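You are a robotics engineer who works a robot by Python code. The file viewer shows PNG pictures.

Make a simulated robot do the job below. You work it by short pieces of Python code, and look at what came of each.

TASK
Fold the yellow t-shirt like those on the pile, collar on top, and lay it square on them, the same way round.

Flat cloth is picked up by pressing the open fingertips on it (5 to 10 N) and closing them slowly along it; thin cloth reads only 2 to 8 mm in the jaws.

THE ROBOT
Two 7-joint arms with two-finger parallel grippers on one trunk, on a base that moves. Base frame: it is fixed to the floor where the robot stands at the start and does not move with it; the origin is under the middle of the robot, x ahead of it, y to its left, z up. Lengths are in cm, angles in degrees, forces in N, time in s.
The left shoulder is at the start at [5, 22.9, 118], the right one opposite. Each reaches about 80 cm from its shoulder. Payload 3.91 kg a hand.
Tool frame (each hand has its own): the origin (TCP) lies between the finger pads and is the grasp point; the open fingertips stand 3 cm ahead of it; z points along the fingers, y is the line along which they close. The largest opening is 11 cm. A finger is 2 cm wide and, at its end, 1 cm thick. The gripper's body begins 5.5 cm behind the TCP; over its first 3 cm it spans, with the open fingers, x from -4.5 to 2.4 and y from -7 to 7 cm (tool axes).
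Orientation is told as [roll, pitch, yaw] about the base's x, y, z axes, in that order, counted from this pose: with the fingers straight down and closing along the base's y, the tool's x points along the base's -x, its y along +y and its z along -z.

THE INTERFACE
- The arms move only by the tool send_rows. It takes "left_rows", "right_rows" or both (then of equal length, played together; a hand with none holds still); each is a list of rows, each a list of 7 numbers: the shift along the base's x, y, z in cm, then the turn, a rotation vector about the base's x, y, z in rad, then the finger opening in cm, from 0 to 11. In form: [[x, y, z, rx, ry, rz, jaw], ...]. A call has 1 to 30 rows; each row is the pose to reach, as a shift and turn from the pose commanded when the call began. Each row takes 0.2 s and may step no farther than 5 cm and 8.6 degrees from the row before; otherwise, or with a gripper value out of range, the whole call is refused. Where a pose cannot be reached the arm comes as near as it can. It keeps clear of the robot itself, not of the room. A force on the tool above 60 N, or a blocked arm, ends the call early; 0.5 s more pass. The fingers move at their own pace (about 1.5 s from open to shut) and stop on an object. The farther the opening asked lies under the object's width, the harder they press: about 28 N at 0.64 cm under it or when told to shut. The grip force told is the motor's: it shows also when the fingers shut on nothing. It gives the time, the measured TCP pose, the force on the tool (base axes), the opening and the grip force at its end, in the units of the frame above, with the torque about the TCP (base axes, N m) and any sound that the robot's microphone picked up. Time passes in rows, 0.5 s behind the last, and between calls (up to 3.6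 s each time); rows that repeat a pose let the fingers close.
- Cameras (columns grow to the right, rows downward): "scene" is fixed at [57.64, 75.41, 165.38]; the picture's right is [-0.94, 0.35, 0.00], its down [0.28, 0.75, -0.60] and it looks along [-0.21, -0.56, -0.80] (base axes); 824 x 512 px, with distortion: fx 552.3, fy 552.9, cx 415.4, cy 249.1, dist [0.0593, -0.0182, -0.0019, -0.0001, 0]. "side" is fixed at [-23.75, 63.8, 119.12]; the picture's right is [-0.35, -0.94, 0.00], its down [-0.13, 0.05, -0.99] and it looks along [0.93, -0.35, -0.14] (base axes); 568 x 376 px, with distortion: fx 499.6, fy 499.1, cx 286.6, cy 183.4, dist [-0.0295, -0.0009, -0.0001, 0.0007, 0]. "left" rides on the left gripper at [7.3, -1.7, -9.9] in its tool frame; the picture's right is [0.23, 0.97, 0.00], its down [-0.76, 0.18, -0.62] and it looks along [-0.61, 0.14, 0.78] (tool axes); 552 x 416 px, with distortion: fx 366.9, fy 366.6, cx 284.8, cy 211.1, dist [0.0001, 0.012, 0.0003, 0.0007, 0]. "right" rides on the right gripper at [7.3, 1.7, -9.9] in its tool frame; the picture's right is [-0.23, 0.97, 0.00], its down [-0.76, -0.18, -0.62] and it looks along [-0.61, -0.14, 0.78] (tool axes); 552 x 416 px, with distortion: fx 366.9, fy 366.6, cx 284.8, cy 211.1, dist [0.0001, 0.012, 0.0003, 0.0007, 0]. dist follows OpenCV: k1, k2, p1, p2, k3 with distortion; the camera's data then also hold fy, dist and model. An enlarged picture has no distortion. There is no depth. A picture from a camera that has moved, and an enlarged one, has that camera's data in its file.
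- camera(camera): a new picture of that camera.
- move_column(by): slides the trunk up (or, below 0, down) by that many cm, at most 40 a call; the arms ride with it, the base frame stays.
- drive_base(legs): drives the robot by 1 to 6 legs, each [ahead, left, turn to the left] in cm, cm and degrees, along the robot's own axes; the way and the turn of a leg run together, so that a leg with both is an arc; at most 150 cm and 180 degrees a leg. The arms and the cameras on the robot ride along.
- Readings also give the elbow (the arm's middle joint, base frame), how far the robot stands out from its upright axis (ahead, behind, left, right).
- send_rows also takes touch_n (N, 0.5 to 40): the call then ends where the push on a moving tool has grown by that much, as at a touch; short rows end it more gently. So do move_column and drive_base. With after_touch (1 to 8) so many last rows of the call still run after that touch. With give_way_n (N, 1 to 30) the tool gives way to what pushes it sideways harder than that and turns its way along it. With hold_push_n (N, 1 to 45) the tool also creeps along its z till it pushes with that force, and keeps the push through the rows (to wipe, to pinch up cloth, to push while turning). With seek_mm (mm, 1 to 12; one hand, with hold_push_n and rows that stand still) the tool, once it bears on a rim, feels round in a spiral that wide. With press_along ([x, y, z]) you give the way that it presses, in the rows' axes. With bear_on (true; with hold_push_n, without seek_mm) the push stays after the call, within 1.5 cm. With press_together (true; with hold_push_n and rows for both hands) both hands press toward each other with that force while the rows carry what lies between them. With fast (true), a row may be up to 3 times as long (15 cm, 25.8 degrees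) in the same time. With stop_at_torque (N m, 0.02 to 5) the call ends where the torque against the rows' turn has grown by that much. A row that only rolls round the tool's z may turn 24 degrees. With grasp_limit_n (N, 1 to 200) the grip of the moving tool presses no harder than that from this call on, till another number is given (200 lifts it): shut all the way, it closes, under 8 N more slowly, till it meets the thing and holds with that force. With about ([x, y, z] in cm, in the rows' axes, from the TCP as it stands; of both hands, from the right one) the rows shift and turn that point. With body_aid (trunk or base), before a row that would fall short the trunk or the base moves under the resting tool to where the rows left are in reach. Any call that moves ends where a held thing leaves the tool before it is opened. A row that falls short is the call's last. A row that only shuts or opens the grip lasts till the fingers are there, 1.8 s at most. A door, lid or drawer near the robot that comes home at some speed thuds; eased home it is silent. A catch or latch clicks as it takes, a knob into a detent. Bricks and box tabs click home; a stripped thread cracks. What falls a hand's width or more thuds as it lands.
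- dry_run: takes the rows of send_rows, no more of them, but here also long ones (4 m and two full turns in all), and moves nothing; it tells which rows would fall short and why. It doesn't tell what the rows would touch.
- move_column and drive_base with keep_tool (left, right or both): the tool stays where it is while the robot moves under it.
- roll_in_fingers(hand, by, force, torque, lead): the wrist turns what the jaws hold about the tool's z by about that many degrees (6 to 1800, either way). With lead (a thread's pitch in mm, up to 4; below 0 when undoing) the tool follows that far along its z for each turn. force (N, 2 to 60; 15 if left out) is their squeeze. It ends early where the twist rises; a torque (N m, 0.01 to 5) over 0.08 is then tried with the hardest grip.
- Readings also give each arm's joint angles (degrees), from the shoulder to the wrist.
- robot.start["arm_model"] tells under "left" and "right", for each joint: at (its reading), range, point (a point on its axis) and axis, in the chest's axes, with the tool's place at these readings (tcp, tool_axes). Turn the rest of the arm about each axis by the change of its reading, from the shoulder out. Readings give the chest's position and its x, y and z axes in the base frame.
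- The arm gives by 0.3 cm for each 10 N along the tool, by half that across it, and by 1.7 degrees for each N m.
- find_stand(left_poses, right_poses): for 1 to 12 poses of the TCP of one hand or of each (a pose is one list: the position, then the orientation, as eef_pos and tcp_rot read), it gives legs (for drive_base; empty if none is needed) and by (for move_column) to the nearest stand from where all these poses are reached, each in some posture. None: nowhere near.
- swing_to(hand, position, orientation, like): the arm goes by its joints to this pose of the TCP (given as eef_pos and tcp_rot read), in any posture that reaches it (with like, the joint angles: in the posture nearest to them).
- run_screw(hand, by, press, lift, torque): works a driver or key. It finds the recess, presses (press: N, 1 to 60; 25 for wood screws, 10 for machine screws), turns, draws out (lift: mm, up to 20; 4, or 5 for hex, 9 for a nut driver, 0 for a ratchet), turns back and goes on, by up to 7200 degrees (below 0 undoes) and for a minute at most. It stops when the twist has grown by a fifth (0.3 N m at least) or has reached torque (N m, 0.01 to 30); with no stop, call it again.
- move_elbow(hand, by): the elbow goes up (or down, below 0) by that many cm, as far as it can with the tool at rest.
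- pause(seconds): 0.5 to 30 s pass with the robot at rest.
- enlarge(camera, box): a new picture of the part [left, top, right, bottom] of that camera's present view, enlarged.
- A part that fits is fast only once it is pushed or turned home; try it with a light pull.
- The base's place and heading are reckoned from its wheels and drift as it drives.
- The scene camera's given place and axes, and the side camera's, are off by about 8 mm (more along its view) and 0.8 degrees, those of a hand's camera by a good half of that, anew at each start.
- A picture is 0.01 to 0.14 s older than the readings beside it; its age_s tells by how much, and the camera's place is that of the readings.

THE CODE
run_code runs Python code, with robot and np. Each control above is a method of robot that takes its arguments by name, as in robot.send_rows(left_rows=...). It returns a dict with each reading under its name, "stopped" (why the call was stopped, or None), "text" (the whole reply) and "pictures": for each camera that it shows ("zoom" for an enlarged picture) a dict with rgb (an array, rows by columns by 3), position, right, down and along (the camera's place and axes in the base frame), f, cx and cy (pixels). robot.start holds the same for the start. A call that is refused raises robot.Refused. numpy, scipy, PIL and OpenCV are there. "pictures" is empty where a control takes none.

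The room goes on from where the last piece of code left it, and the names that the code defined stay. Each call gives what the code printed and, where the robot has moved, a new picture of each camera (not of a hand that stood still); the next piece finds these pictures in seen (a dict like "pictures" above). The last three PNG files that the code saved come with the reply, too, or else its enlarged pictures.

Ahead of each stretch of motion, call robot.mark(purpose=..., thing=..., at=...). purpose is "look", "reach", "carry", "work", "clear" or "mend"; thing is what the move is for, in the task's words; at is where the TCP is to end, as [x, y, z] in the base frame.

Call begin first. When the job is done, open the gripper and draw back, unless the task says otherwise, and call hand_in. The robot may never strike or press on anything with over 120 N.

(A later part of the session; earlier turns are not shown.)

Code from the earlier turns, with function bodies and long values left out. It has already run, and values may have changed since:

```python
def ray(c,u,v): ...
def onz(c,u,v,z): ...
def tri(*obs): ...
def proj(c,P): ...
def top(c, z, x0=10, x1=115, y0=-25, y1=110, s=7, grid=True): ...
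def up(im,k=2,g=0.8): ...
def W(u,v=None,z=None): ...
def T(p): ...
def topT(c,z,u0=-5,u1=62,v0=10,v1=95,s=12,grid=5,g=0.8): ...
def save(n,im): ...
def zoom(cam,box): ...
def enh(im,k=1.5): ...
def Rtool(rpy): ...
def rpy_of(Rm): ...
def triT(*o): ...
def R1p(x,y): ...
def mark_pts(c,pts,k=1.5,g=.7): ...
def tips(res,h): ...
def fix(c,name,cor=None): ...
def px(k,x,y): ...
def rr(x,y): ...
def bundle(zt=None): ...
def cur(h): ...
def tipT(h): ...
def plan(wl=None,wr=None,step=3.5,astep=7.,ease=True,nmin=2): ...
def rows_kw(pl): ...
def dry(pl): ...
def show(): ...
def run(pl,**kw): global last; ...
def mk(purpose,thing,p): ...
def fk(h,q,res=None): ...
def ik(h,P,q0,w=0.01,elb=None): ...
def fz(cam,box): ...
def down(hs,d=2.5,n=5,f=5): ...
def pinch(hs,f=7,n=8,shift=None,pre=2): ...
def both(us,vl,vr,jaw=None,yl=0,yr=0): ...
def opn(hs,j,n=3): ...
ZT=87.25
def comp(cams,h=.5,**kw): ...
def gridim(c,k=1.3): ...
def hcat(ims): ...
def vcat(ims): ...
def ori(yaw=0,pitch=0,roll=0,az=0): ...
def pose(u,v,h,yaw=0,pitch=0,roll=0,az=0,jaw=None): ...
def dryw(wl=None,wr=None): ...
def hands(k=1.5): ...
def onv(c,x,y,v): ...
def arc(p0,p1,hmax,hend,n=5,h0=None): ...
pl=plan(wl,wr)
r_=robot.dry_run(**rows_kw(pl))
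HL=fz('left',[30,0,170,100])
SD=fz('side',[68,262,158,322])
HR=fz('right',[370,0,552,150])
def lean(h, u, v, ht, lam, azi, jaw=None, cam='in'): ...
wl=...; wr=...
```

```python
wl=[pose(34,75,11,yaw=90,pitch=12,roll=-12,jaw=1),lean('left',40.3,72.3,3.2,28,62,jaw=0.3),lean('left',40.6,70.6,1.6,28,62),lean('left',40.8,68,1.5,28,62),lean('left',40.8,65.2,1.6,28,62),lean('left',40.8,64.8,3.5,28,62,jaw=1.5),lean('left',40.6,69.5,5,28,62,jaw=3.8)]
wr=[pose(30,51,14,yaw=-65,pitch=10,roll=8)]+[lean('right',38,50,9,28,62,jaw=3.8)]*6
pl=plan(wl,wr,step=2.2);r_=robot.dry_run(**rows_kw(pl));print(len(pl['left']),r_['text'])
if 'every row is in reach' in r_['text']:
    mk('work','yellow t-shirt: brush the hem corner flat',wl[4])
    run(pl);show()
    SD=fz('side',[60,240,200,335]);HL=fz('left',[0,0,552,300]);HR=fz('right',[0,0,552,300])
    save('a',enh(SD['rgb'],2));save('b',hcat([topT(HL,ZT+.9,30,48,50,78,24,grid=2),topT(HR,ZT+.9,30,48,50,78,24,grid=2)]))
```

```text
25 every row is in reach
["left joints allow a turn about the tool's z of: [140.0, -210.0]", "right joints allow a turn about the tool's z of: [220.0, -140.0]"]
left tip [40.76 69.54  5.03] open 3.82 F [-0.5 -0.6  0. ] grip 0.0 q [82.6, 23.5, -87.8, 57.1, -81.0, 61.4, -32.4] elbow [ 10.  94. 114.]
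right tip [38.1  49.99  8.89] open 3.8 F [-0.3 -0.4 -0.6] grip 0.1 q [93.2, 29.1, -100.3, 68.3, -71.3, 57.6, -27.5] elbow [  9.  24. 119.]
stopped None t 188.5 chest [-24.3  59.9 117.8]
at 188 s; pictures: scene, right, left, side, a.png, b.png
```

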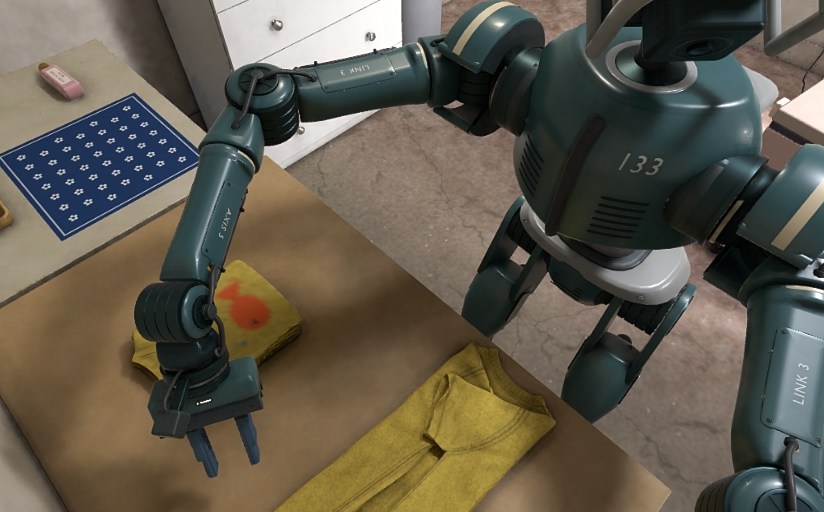

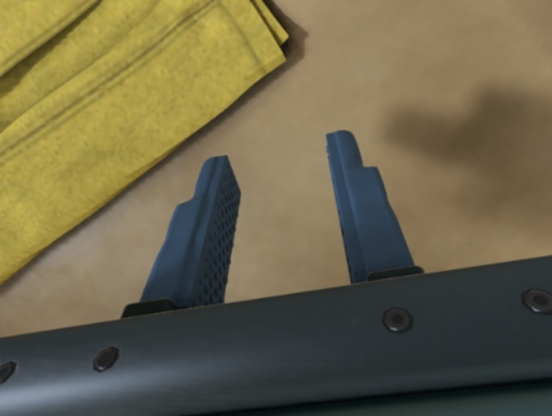

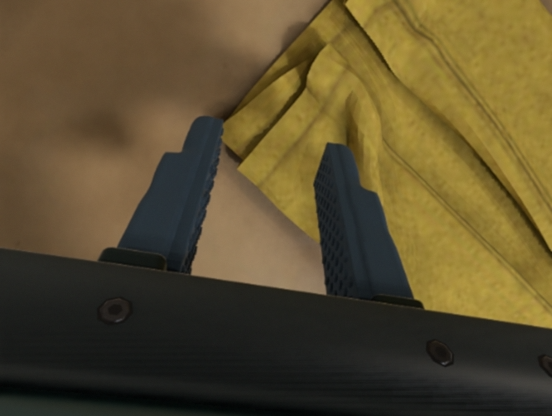

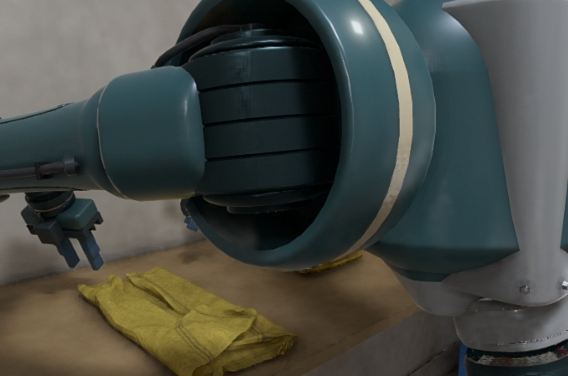

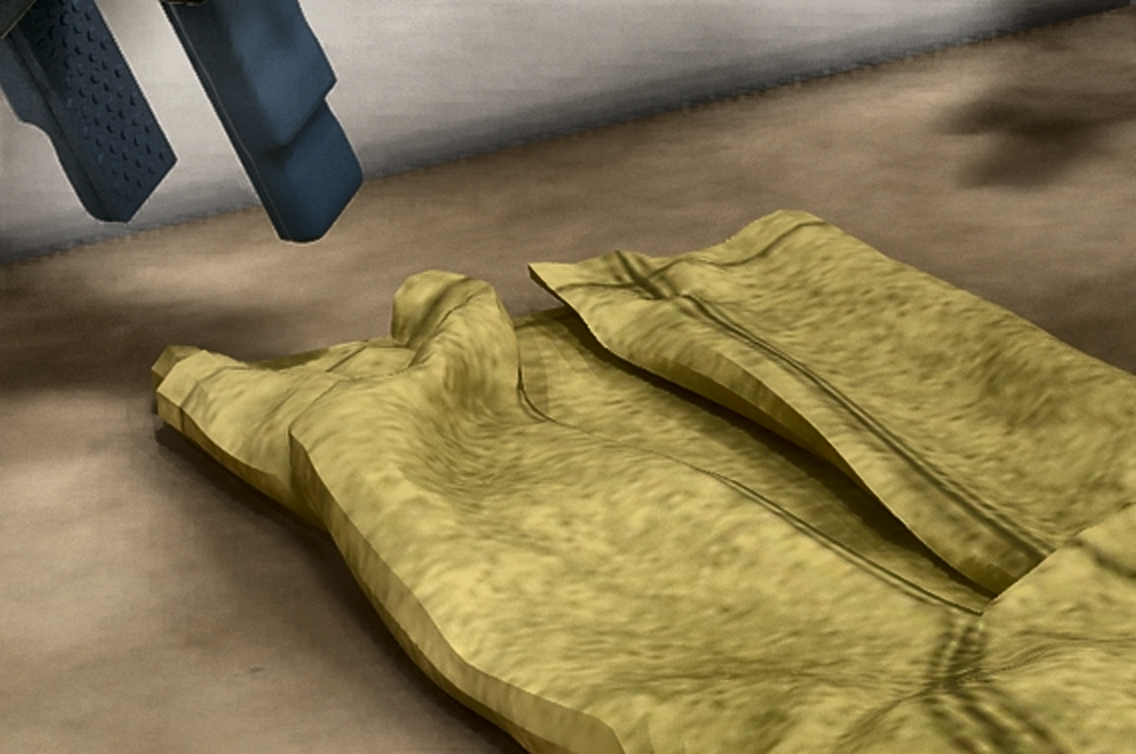

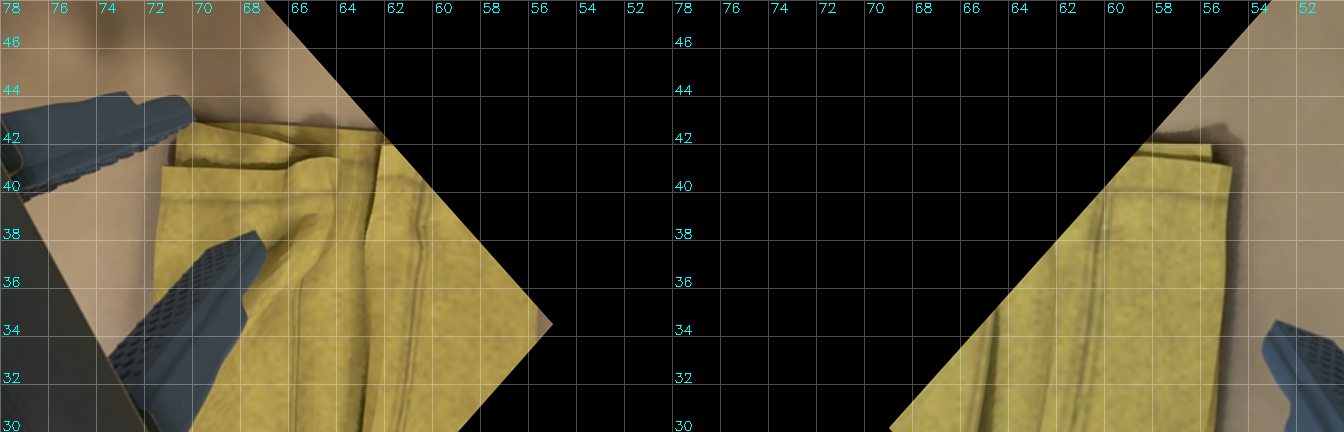

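```python
wl=[lean('left',40.9,69.4,4,28,62,jaw=4),lean('left',41,69.4,.85,28,62)]
wr=[lean('right',40.8,56.3,4,28,62,jaw=4),lean('right',41.05,56.75,.85,28,62)]
r_=robot.dry_run(**rows_kw(plan(wl+[lean('left',41.2,68.5,.3,28,62)],wr+[lean('right',41.2,57.6,.3,28,62)],step=2)));print(r_['text'])
if 'every row is in reach' in r_['text']:
    mk('reach','yellow t-shirt hem',wl[-1])
    run(plan(wl,wr,step=2));show();hands()
```

```text
every row is in reach
["left joints allow a turn about the tool's z of: [130.0, -210.0]", "right joints allow a turn about the tool's z of: [210.0, -140.0]"]
left tip [40.84 69.44  1.  ] open 3.92 F [-0.6  0.5  0.9] grip 0.0 q [78.5, 21.3, -87.8, 52.6, -81.0, 58.5, -35.9] elbow [ 10.  92. 112.]
right tip [41.07 56.73  0.81] open 3.96 F [0.  0.1 0.9] grip 0.1 q [83.3, 13.0, -99.8, 48.4, -72.3, 52.5, -32.7] elbow [ 11.  32. 114.]
stopped None t 190.5 chest [-24.3  59.9 117.8]
at 191 s; pictures: scene, right, left, side, a.png
```

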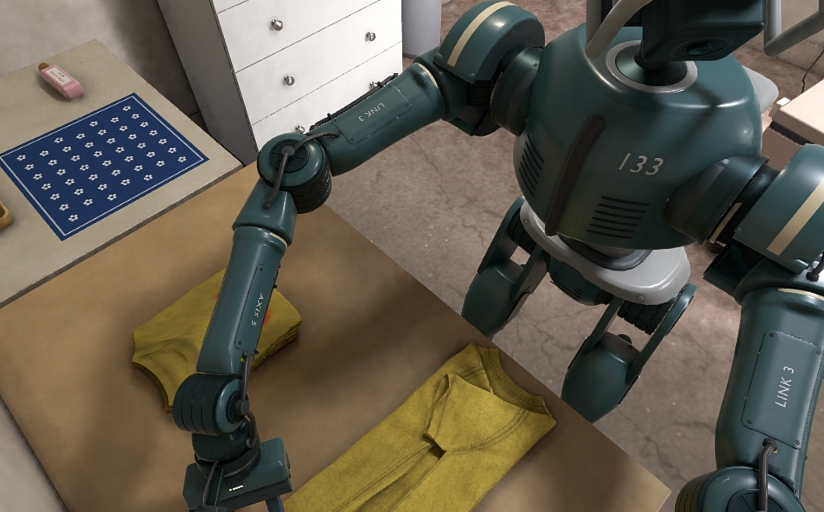

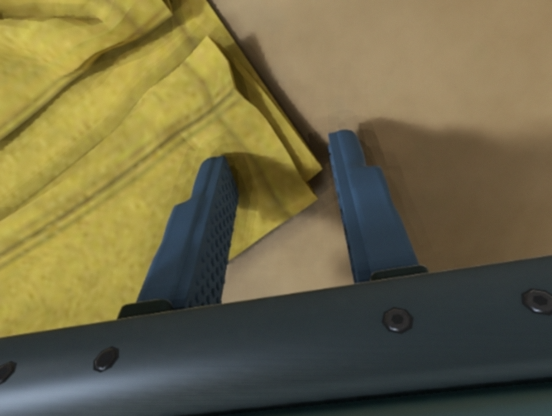

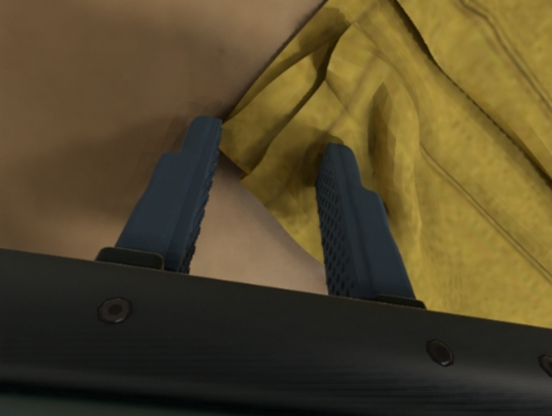

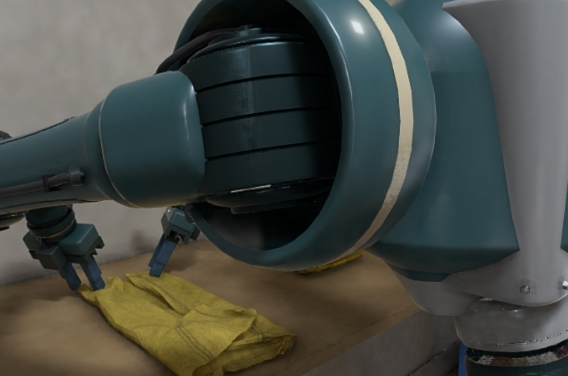

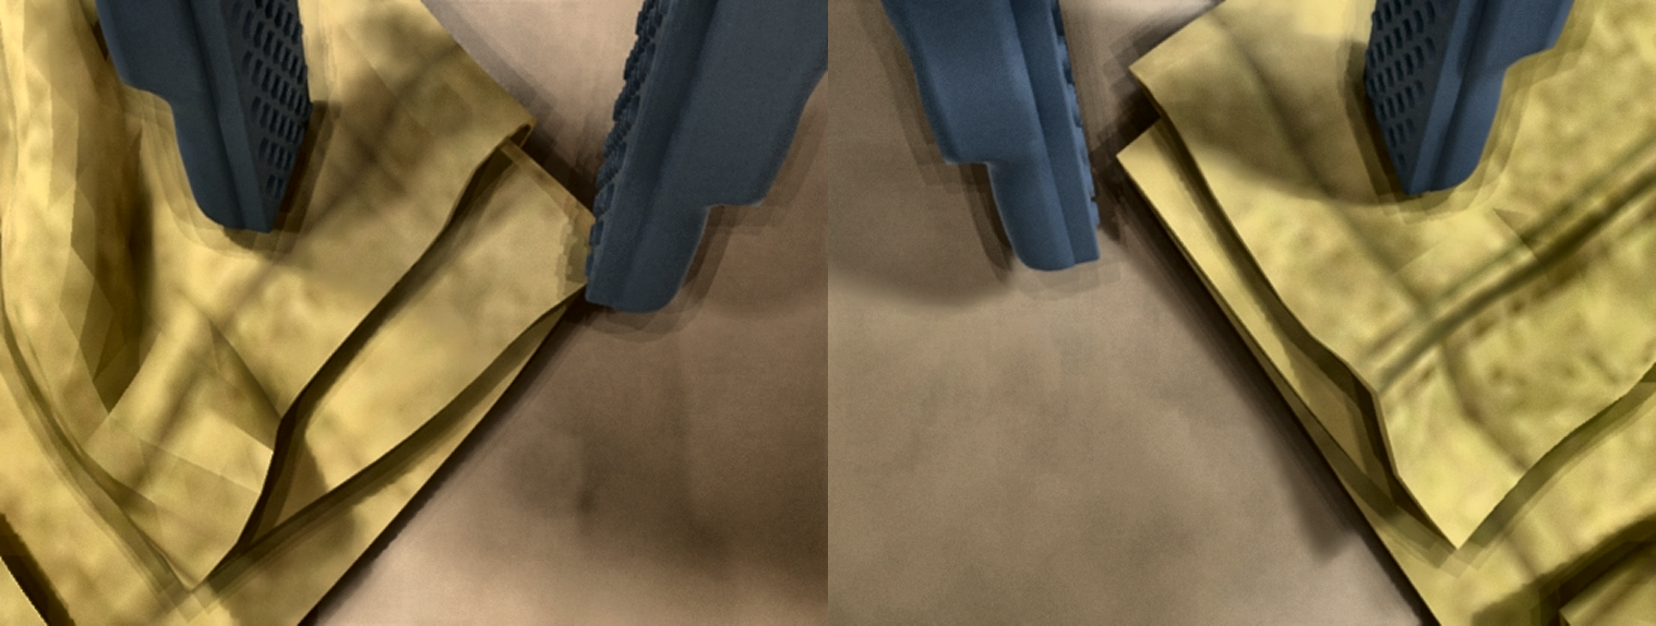

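```python
mk('work','yellow t-shirt: pinch the hem',cur('left'))
pinch(['left','right'],f=6,n=6,pre=3,shift={'left':(0,-.4,0),'right':(0,.4,0)});hands()
CS=fz('scene',[240,310,640,512]);save('b',topT(CS,ZT+.8,-2,44,48,82,22,grid=2))
```

```text
["left joints allow a turn about the tool's z of: [130.0, -210.0]", "right joints allow a turn about the tool's z of: [210.0, -140.0]"]
left tip [41.07 68.64  0.54] open 0.28 F [-0.6  0.1  7.3] grip 28.2 q [78.0, 19.9, -87.5, 50.9, -81.0, 57.8, -36.4] elbow [ 10.  91. 112.]
right tip [41.21 57.41  0.55] open 0.66 F [-0.  -1.3  6.1] grip 3.1 q [82.8, 11.3, -99.5, 46.3, -72.4, 52.5, -33.1] elbow [ 11.  33. 113.]
stopped None t 198.7 chest [-24.5  59.9 117.9]
at 199 s; pictures: scene, right, left, side, a.png, b.png
```

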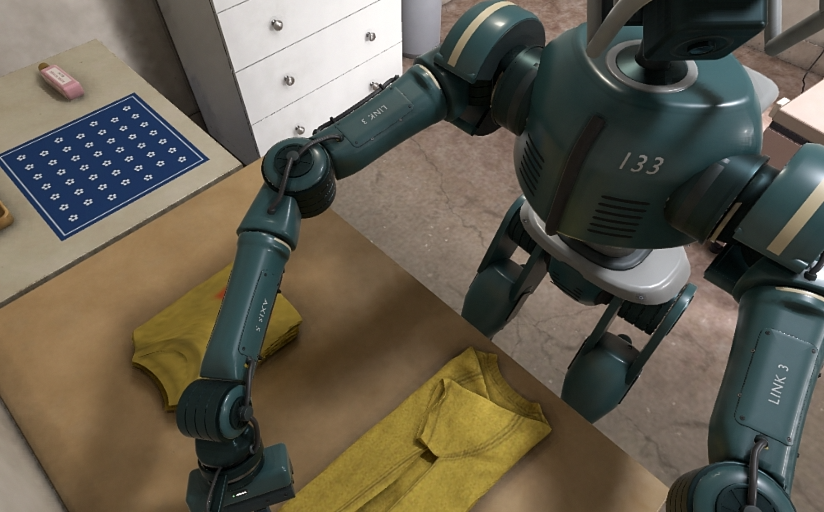

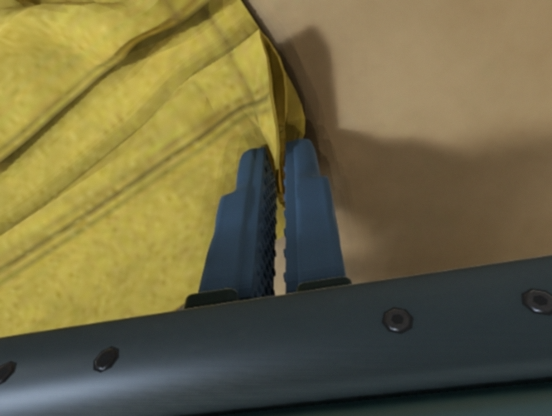

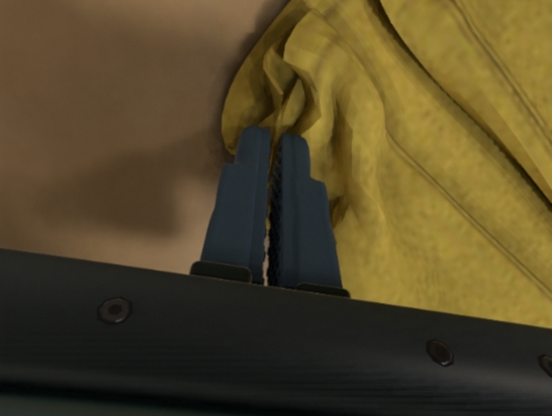

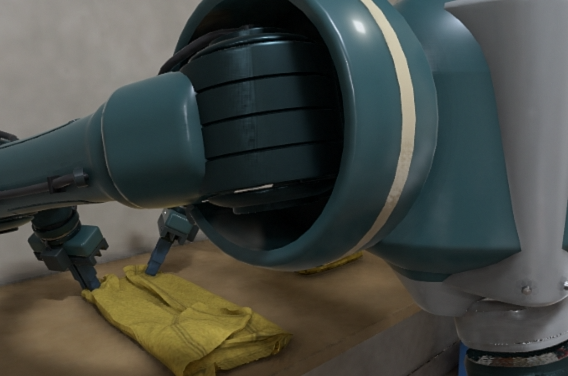

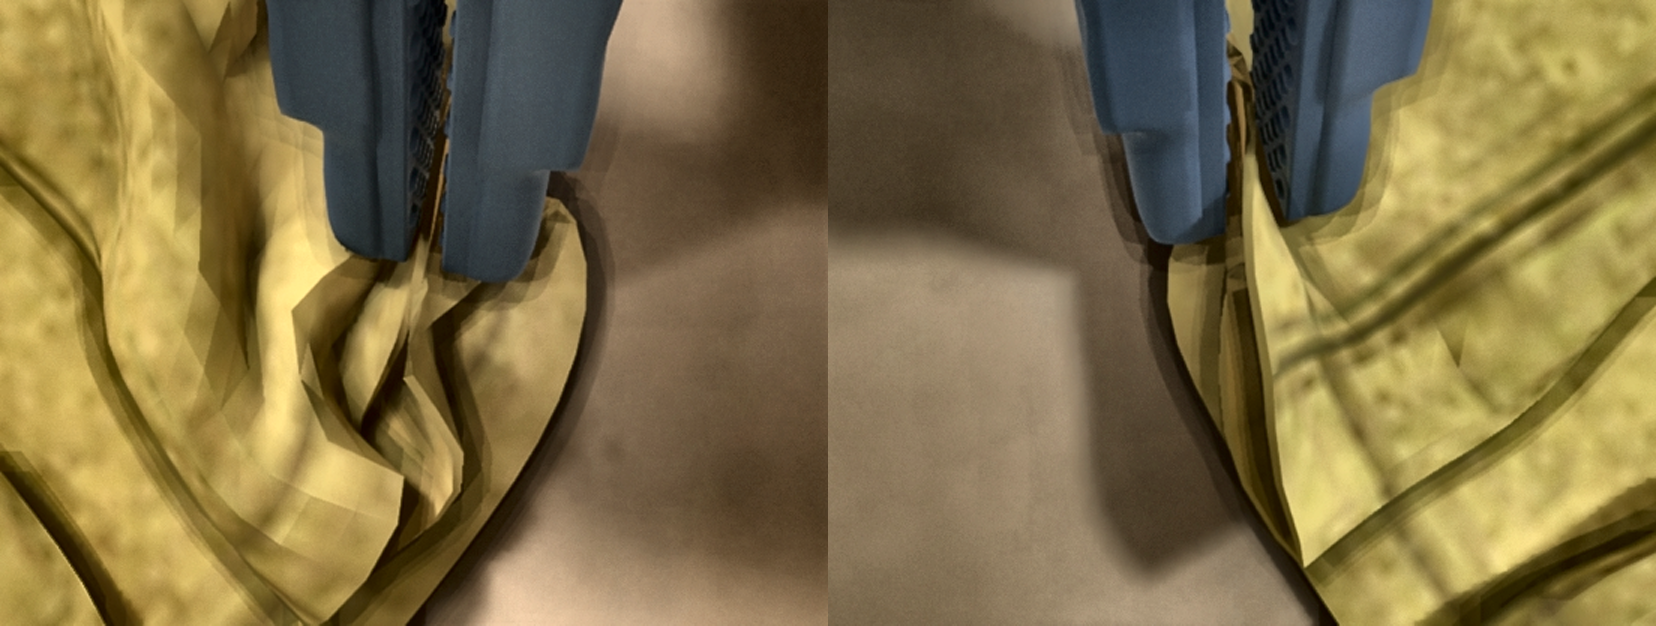

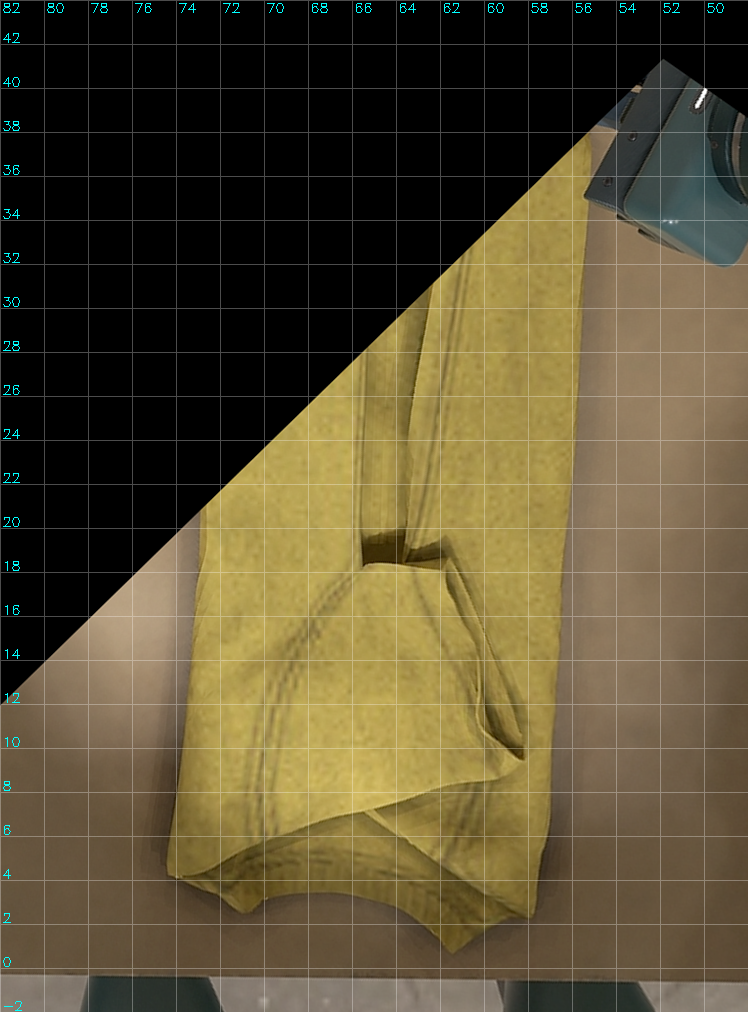

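```python
AL=arc((41.07,68.64),(6.8,71.35),14.5,2.8,8,.5);AR=arc((41.2,57.4),(5.8,60.15),14.5,2.8,8,.5)
wl=[lean('left',u,v,h,28-3*s,62+46*s) for u,v,h,s in AL];wr=[lean('right',u,v,h,28-3*s,62+46*s) for u,v,h,s in AR]
dry(plan(wl,wr,step=2.2))
mk('work','yellow t-shirt: fold the hem up to the collar',wl[-1])
run(plan(wl[:2],wr[:2],step=2));show();hands()
save('b',enh(fz('side',[60,180,310,376])['rgb'],2.2))
```

```text
22 rows: every row is in reach
["left joints allow a turn about the tool's z of: [140.0, -230.0]", "right joints allow a turn about the tool's z of: [220.0, -140.0]"]
left tip [35.97 69.05  8.66] open 0.28 F [ 0.3 -0.1 -0.3] grip 28.6 q [85.4, 29.8, -86.6, 71.0, -80.4, 66.1, -30.9] elbow [  9.  97. 116.]
right tip [35.97 57.7   8.77] open 0.32 F [-0.6  0.3  0.5] grip 28.2 q [92.4, 20.9, -99.0, 68.1, -73.2, 58.1, -26.1] elbow [ 10.  28. 119.]
stopped None t 200.6 chest [-24.3  59.9 117.9]
at 201 s; pictures: scene, right, left, side, a.png, b.png
```

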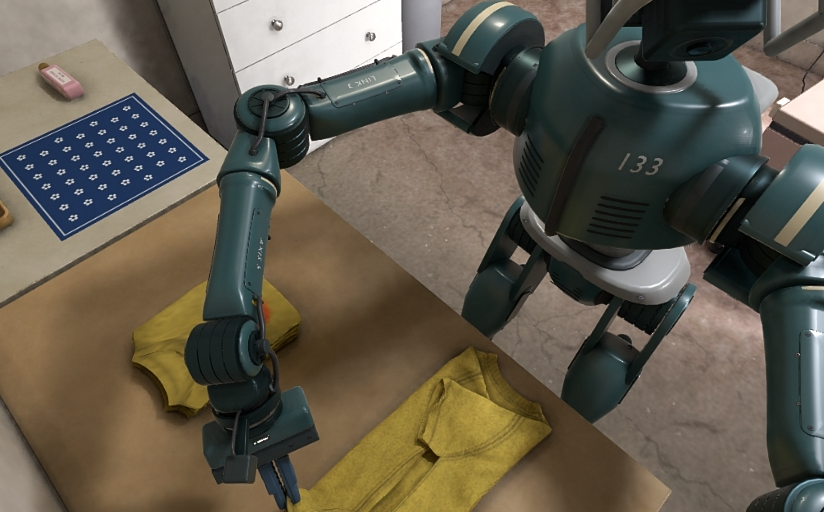

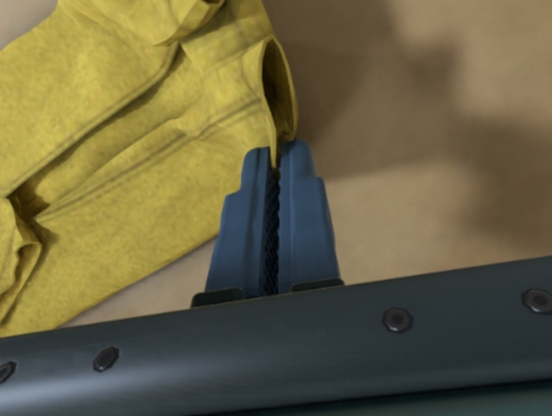

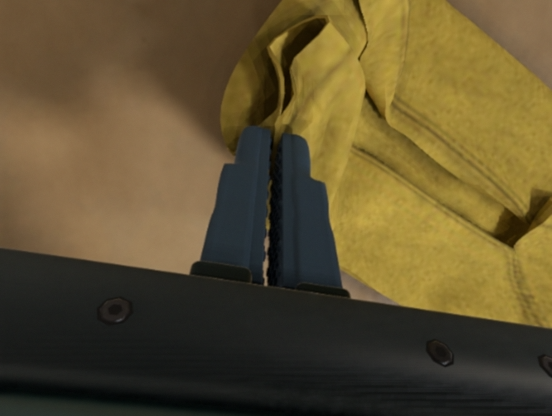

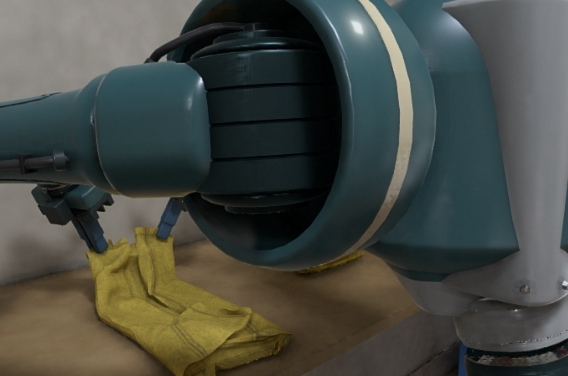

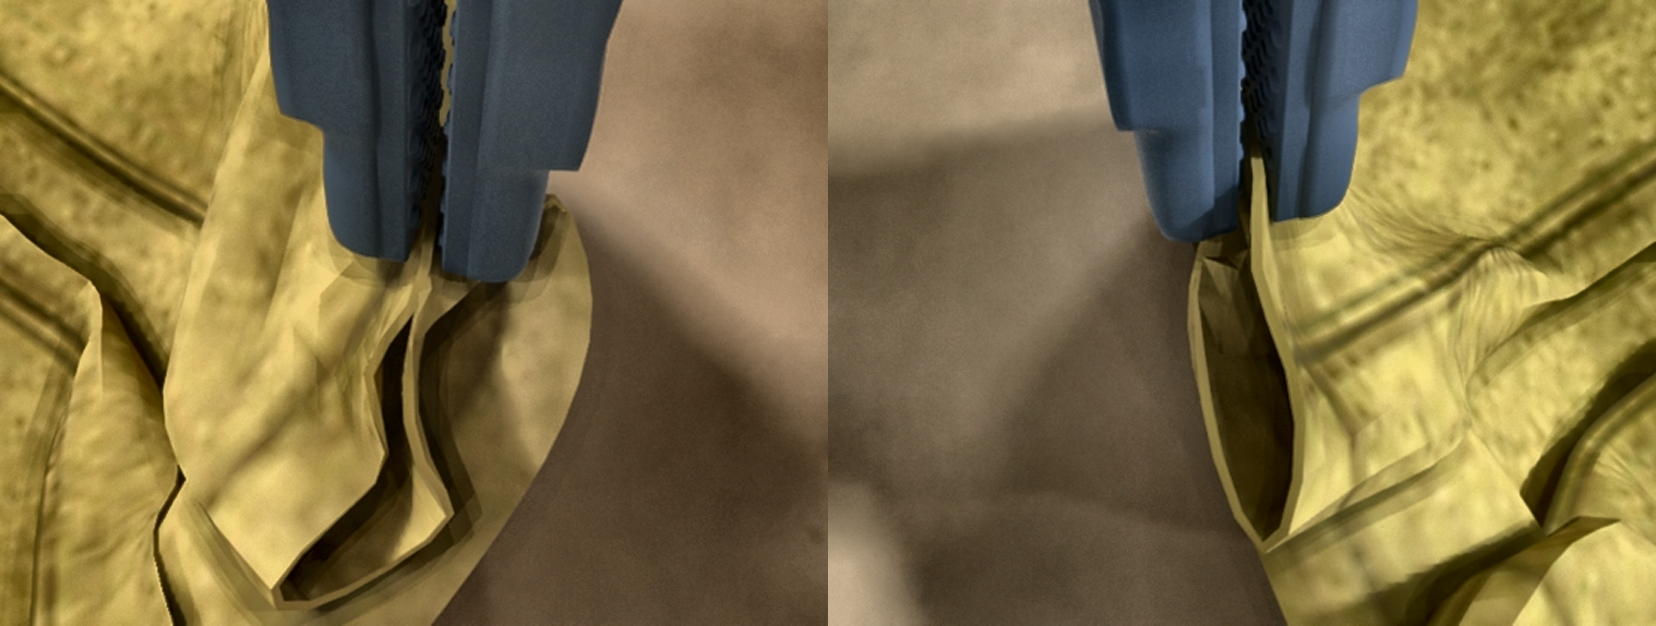

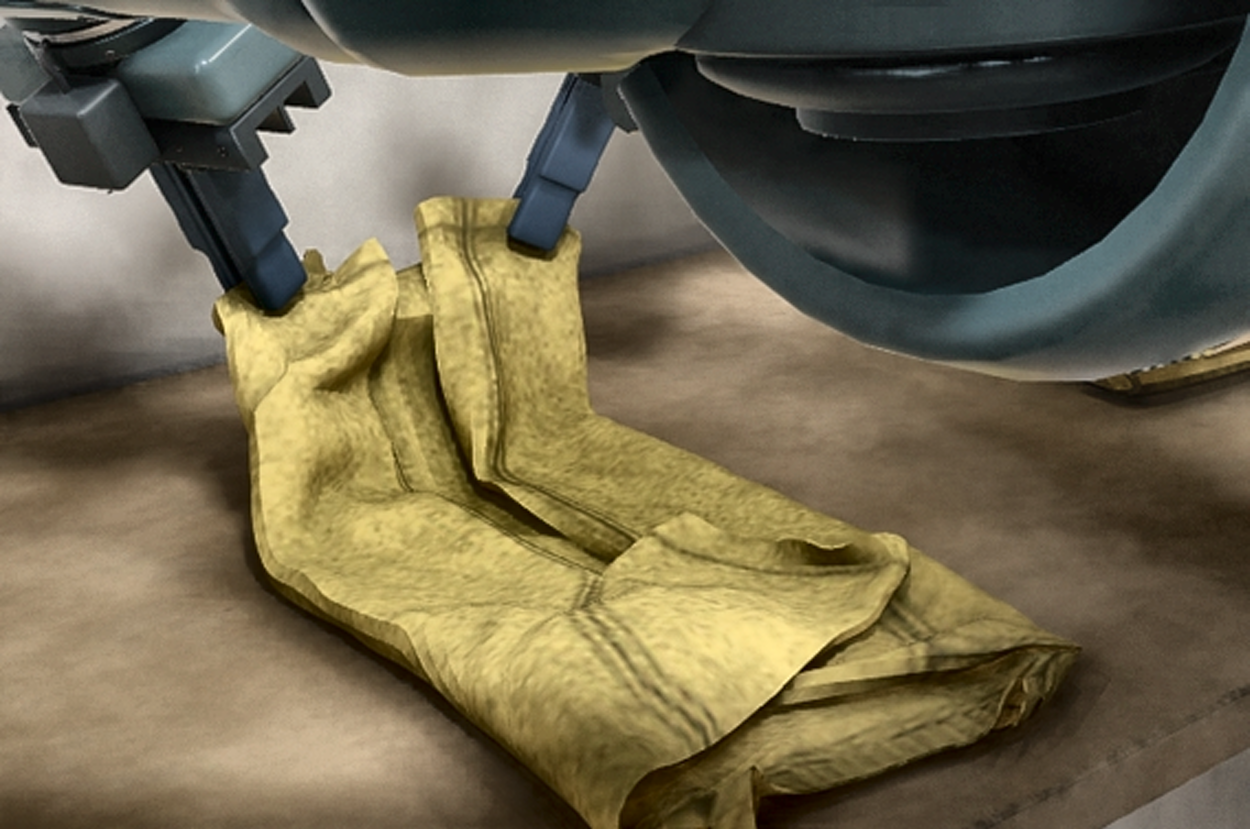

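```python
run(plan(wl[2:],wr[2:],step=2.2));show()
CS=fz('scene',[330,310,640,512]);SD=fz('side',[100,230,330,376])
save('a',hcat([topT(CS,ZT+1.5,-2,30,50,82,24,grid=2),topT(SD,ZT+1.5,-2,30,50,82,24,grid=2)]));save('b',enh(SD['rgb'],2.2))
save('c',hcat([enh(fz(h,[0,0,552,300])['rgb'][::-1,::-1],1.4) for h in('left','right')]))
```

```text
["left joints allow a turn about the tool's z of: [130.0, -210.0]", "right joints allow a turn about the tool's z of: [190.0, -150.0]"]
left tip [ 6.87 71.21  2.71] open 0.31 F [-0.3 -0.5  0.7] grip 28.4 q [76.3, 57.1, -92.0, 128.1, -88.1, 64.2, -40.7] elbow [ -1. 108. 114.]
right tip [ 5.64 60.16  2.66] open 0.32 F [-0.6  0.6 -0.1] grip 28.1 q [90.8, 31.8, -107.8, 123.5, -90.6, 51.2, -19.0] elbow [  8.  22. 118.]
stopped None t 204.8 chest [-24.3  59.9 118.1]
at 205 s; pictures: scene, right, left, side, a.png, b.png, c.png
```

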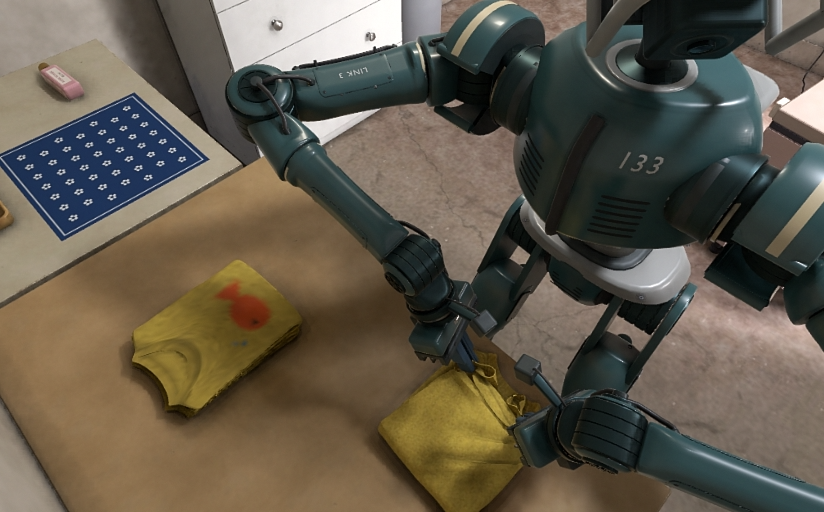

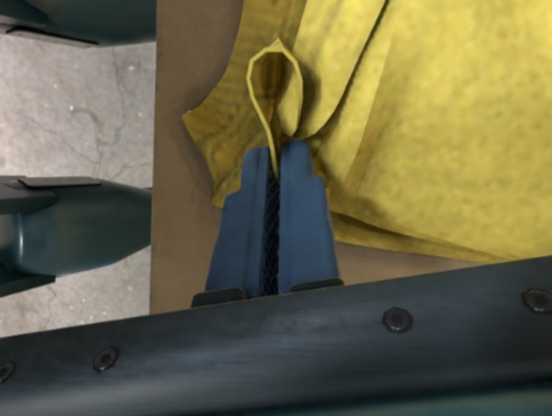

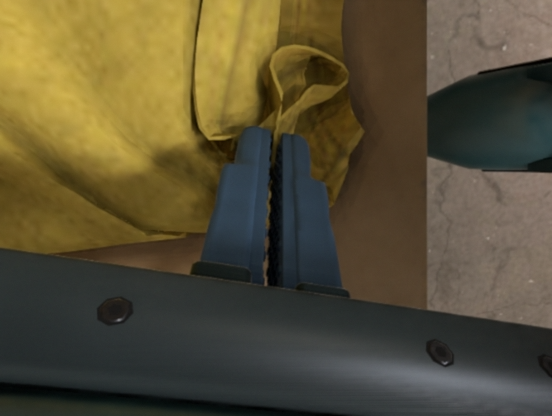

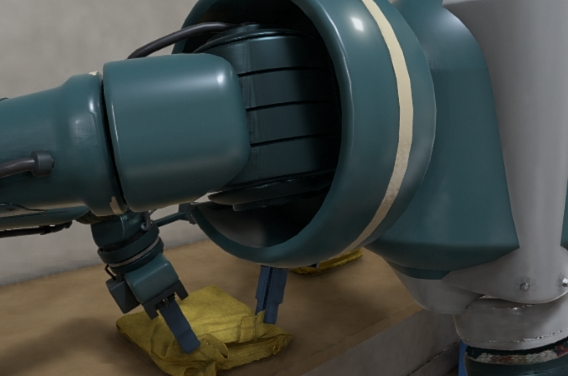

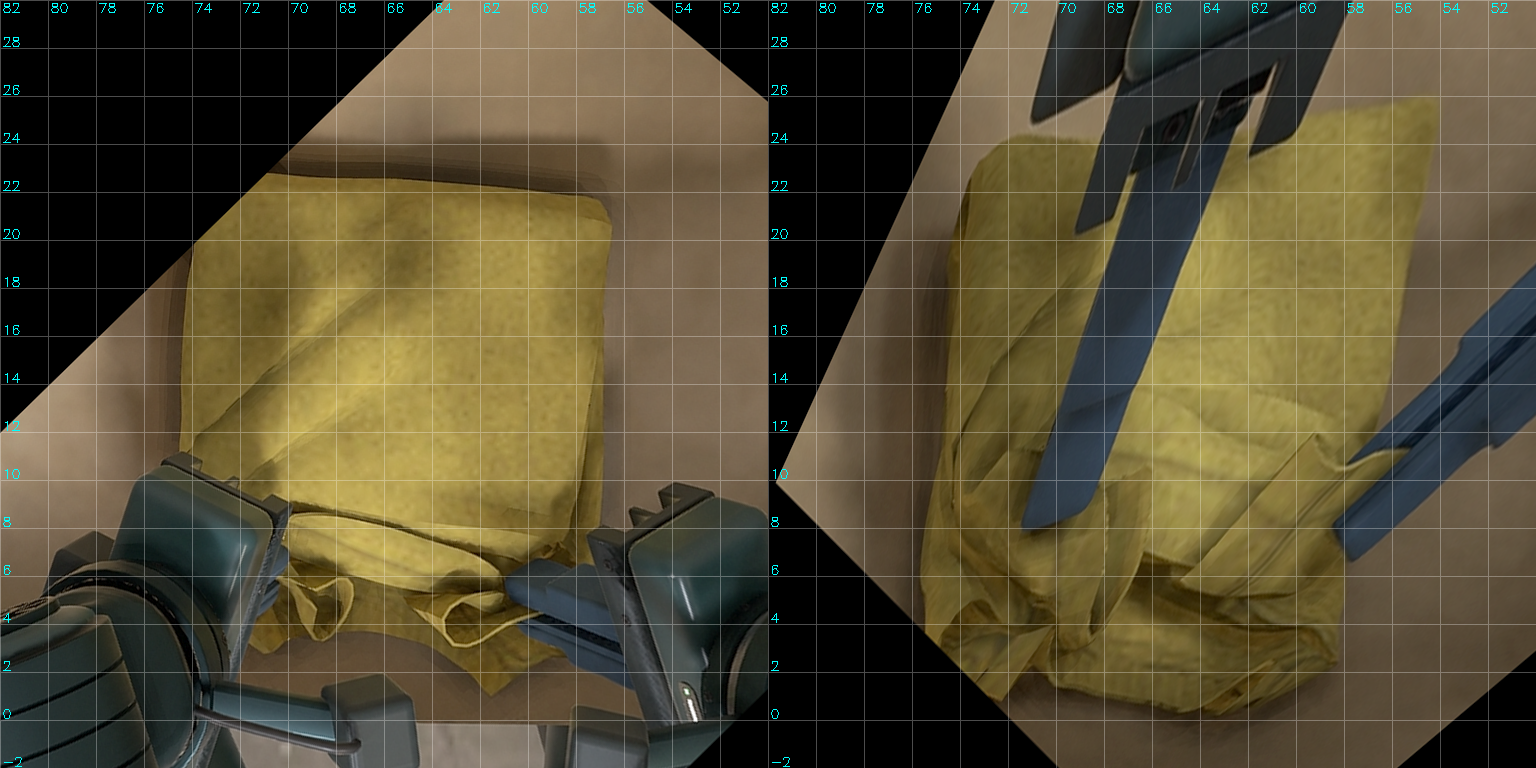

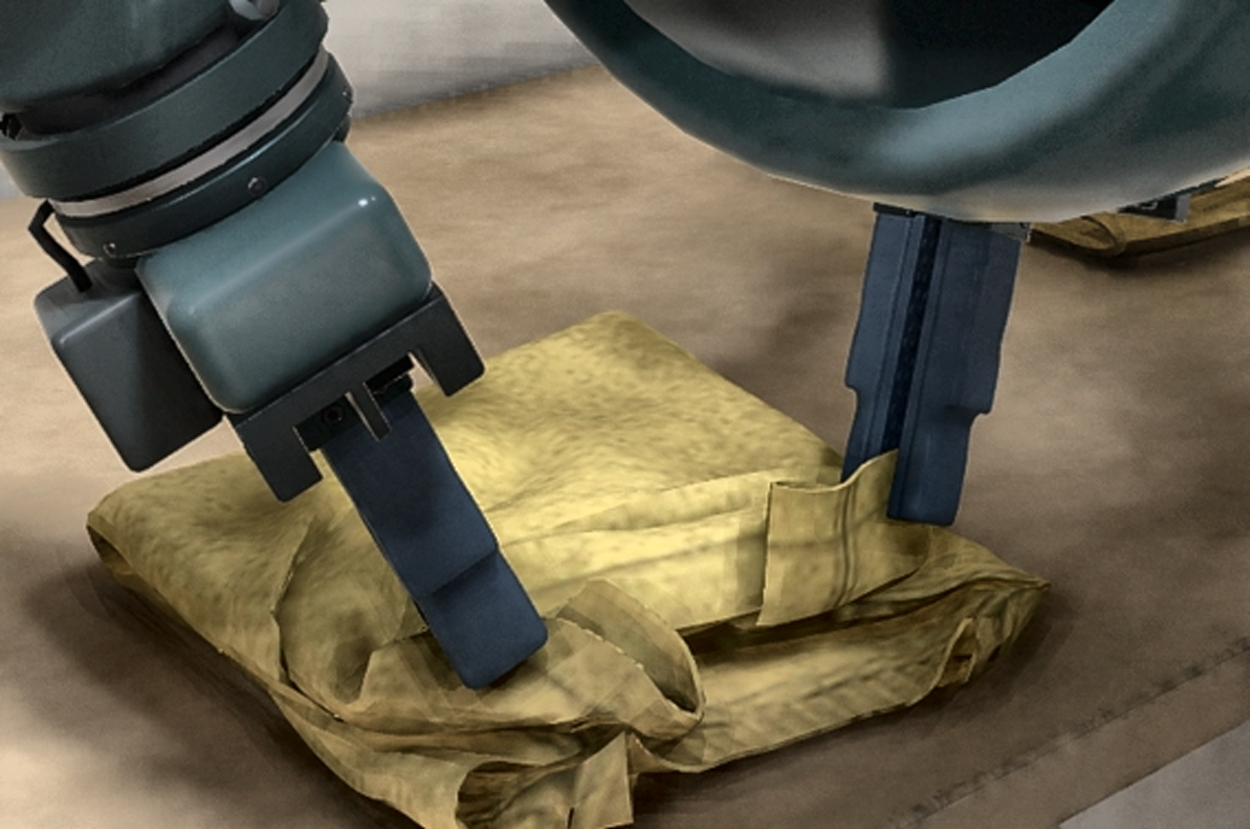

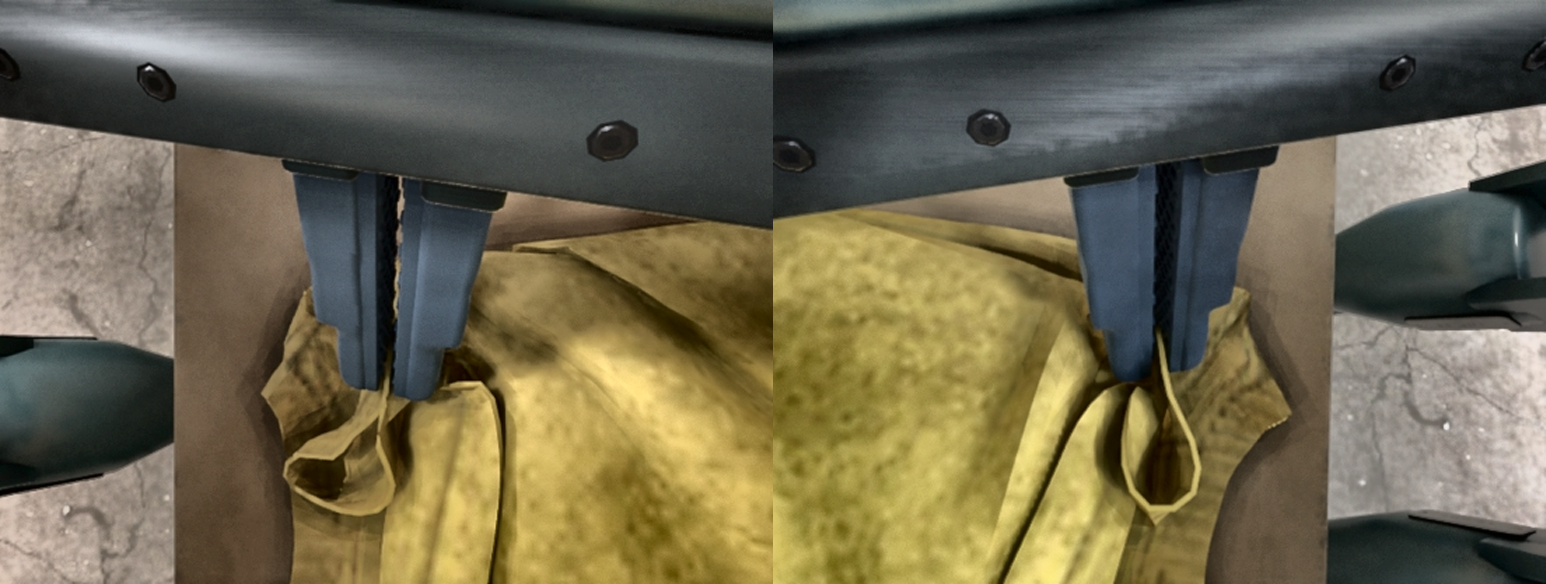

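```python
mk('clear','yellow t-shirt hem',lean('left',4,73,8,25,100))
run(plan([lean('left',6.8,71.4,2.3,25,108)],[lean('right',5.6,60.0,2.3,25,108)]))
opn(['left','right'],1.8,2)
wl=[lean('left',5,71.5,2.9,25,106,jaw=2.2),lean('left',3,72,4.5,25,103),lean('left',4,74,9,25,95,jaw=4)]
wr=[lean('right',3.8,59.9,2.9,25,106,jaw=2.2),lean('right',1.8,59.4,4.5,25,103),lean('right',3,57.5,9,25,95,jaw=4)]
pl=plan(wl,wr,step=1.5);dry(pl);run(pl);show()
CS=fz('scene',[350,310,610,512]);SD=fz('side',[100,260,320,376])
save('a',hcat([topT(CS,ZT+1.5,-2,26,52,80,27,grid=2),enh(CS['rgb'],1)]));save('b',enh(SD['rgb'],2.2))
save('c',hcat([enh(fz(h,[0,0,552,300])['rgb'][::-1,::-1],1.4) for h in('left','right')]))
```

```text
["left joints allow a turn about the tool's z of: [130.0, -210.0]", "right joints allow a turn about the tool's z of: [190.0, -150.0]"]
["left joints allow a turn about the tool's z of: [130.0, -210.0]", "right joints allow a turn about the tool's z of: [190.0, -150.0]"]
8 rows: every row is in reach
["left joints allow a turn about the tool's z of: [140.0, -190.0]", "right joints allow a turn about the tool's z of: [170.0, -170.0]"]
left tip [ 4.16 74.03  9.2 ] open 4.04 F [ 0.6 -0.1  0.1] grip 0.0 q [82.3, 69.1, -86.8, 140.9, -84.5, 66.9, -25.7] elbow [ -7. 111. 117.]
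right tip [ 2.86 57.39  8.98] open 3.96 F [0.1 0.5 0.8] grip 0.1 q [98.4, 40.1, -103.4, 138.3, -93.3, 55.0, 3.1] elbow [  5.  18. 121.]
stopped None t 209.0 chest [-24.3  60.  118.3]
at 209 s; pictures: scene, right, left, side, a.png, b.png, c.png
```

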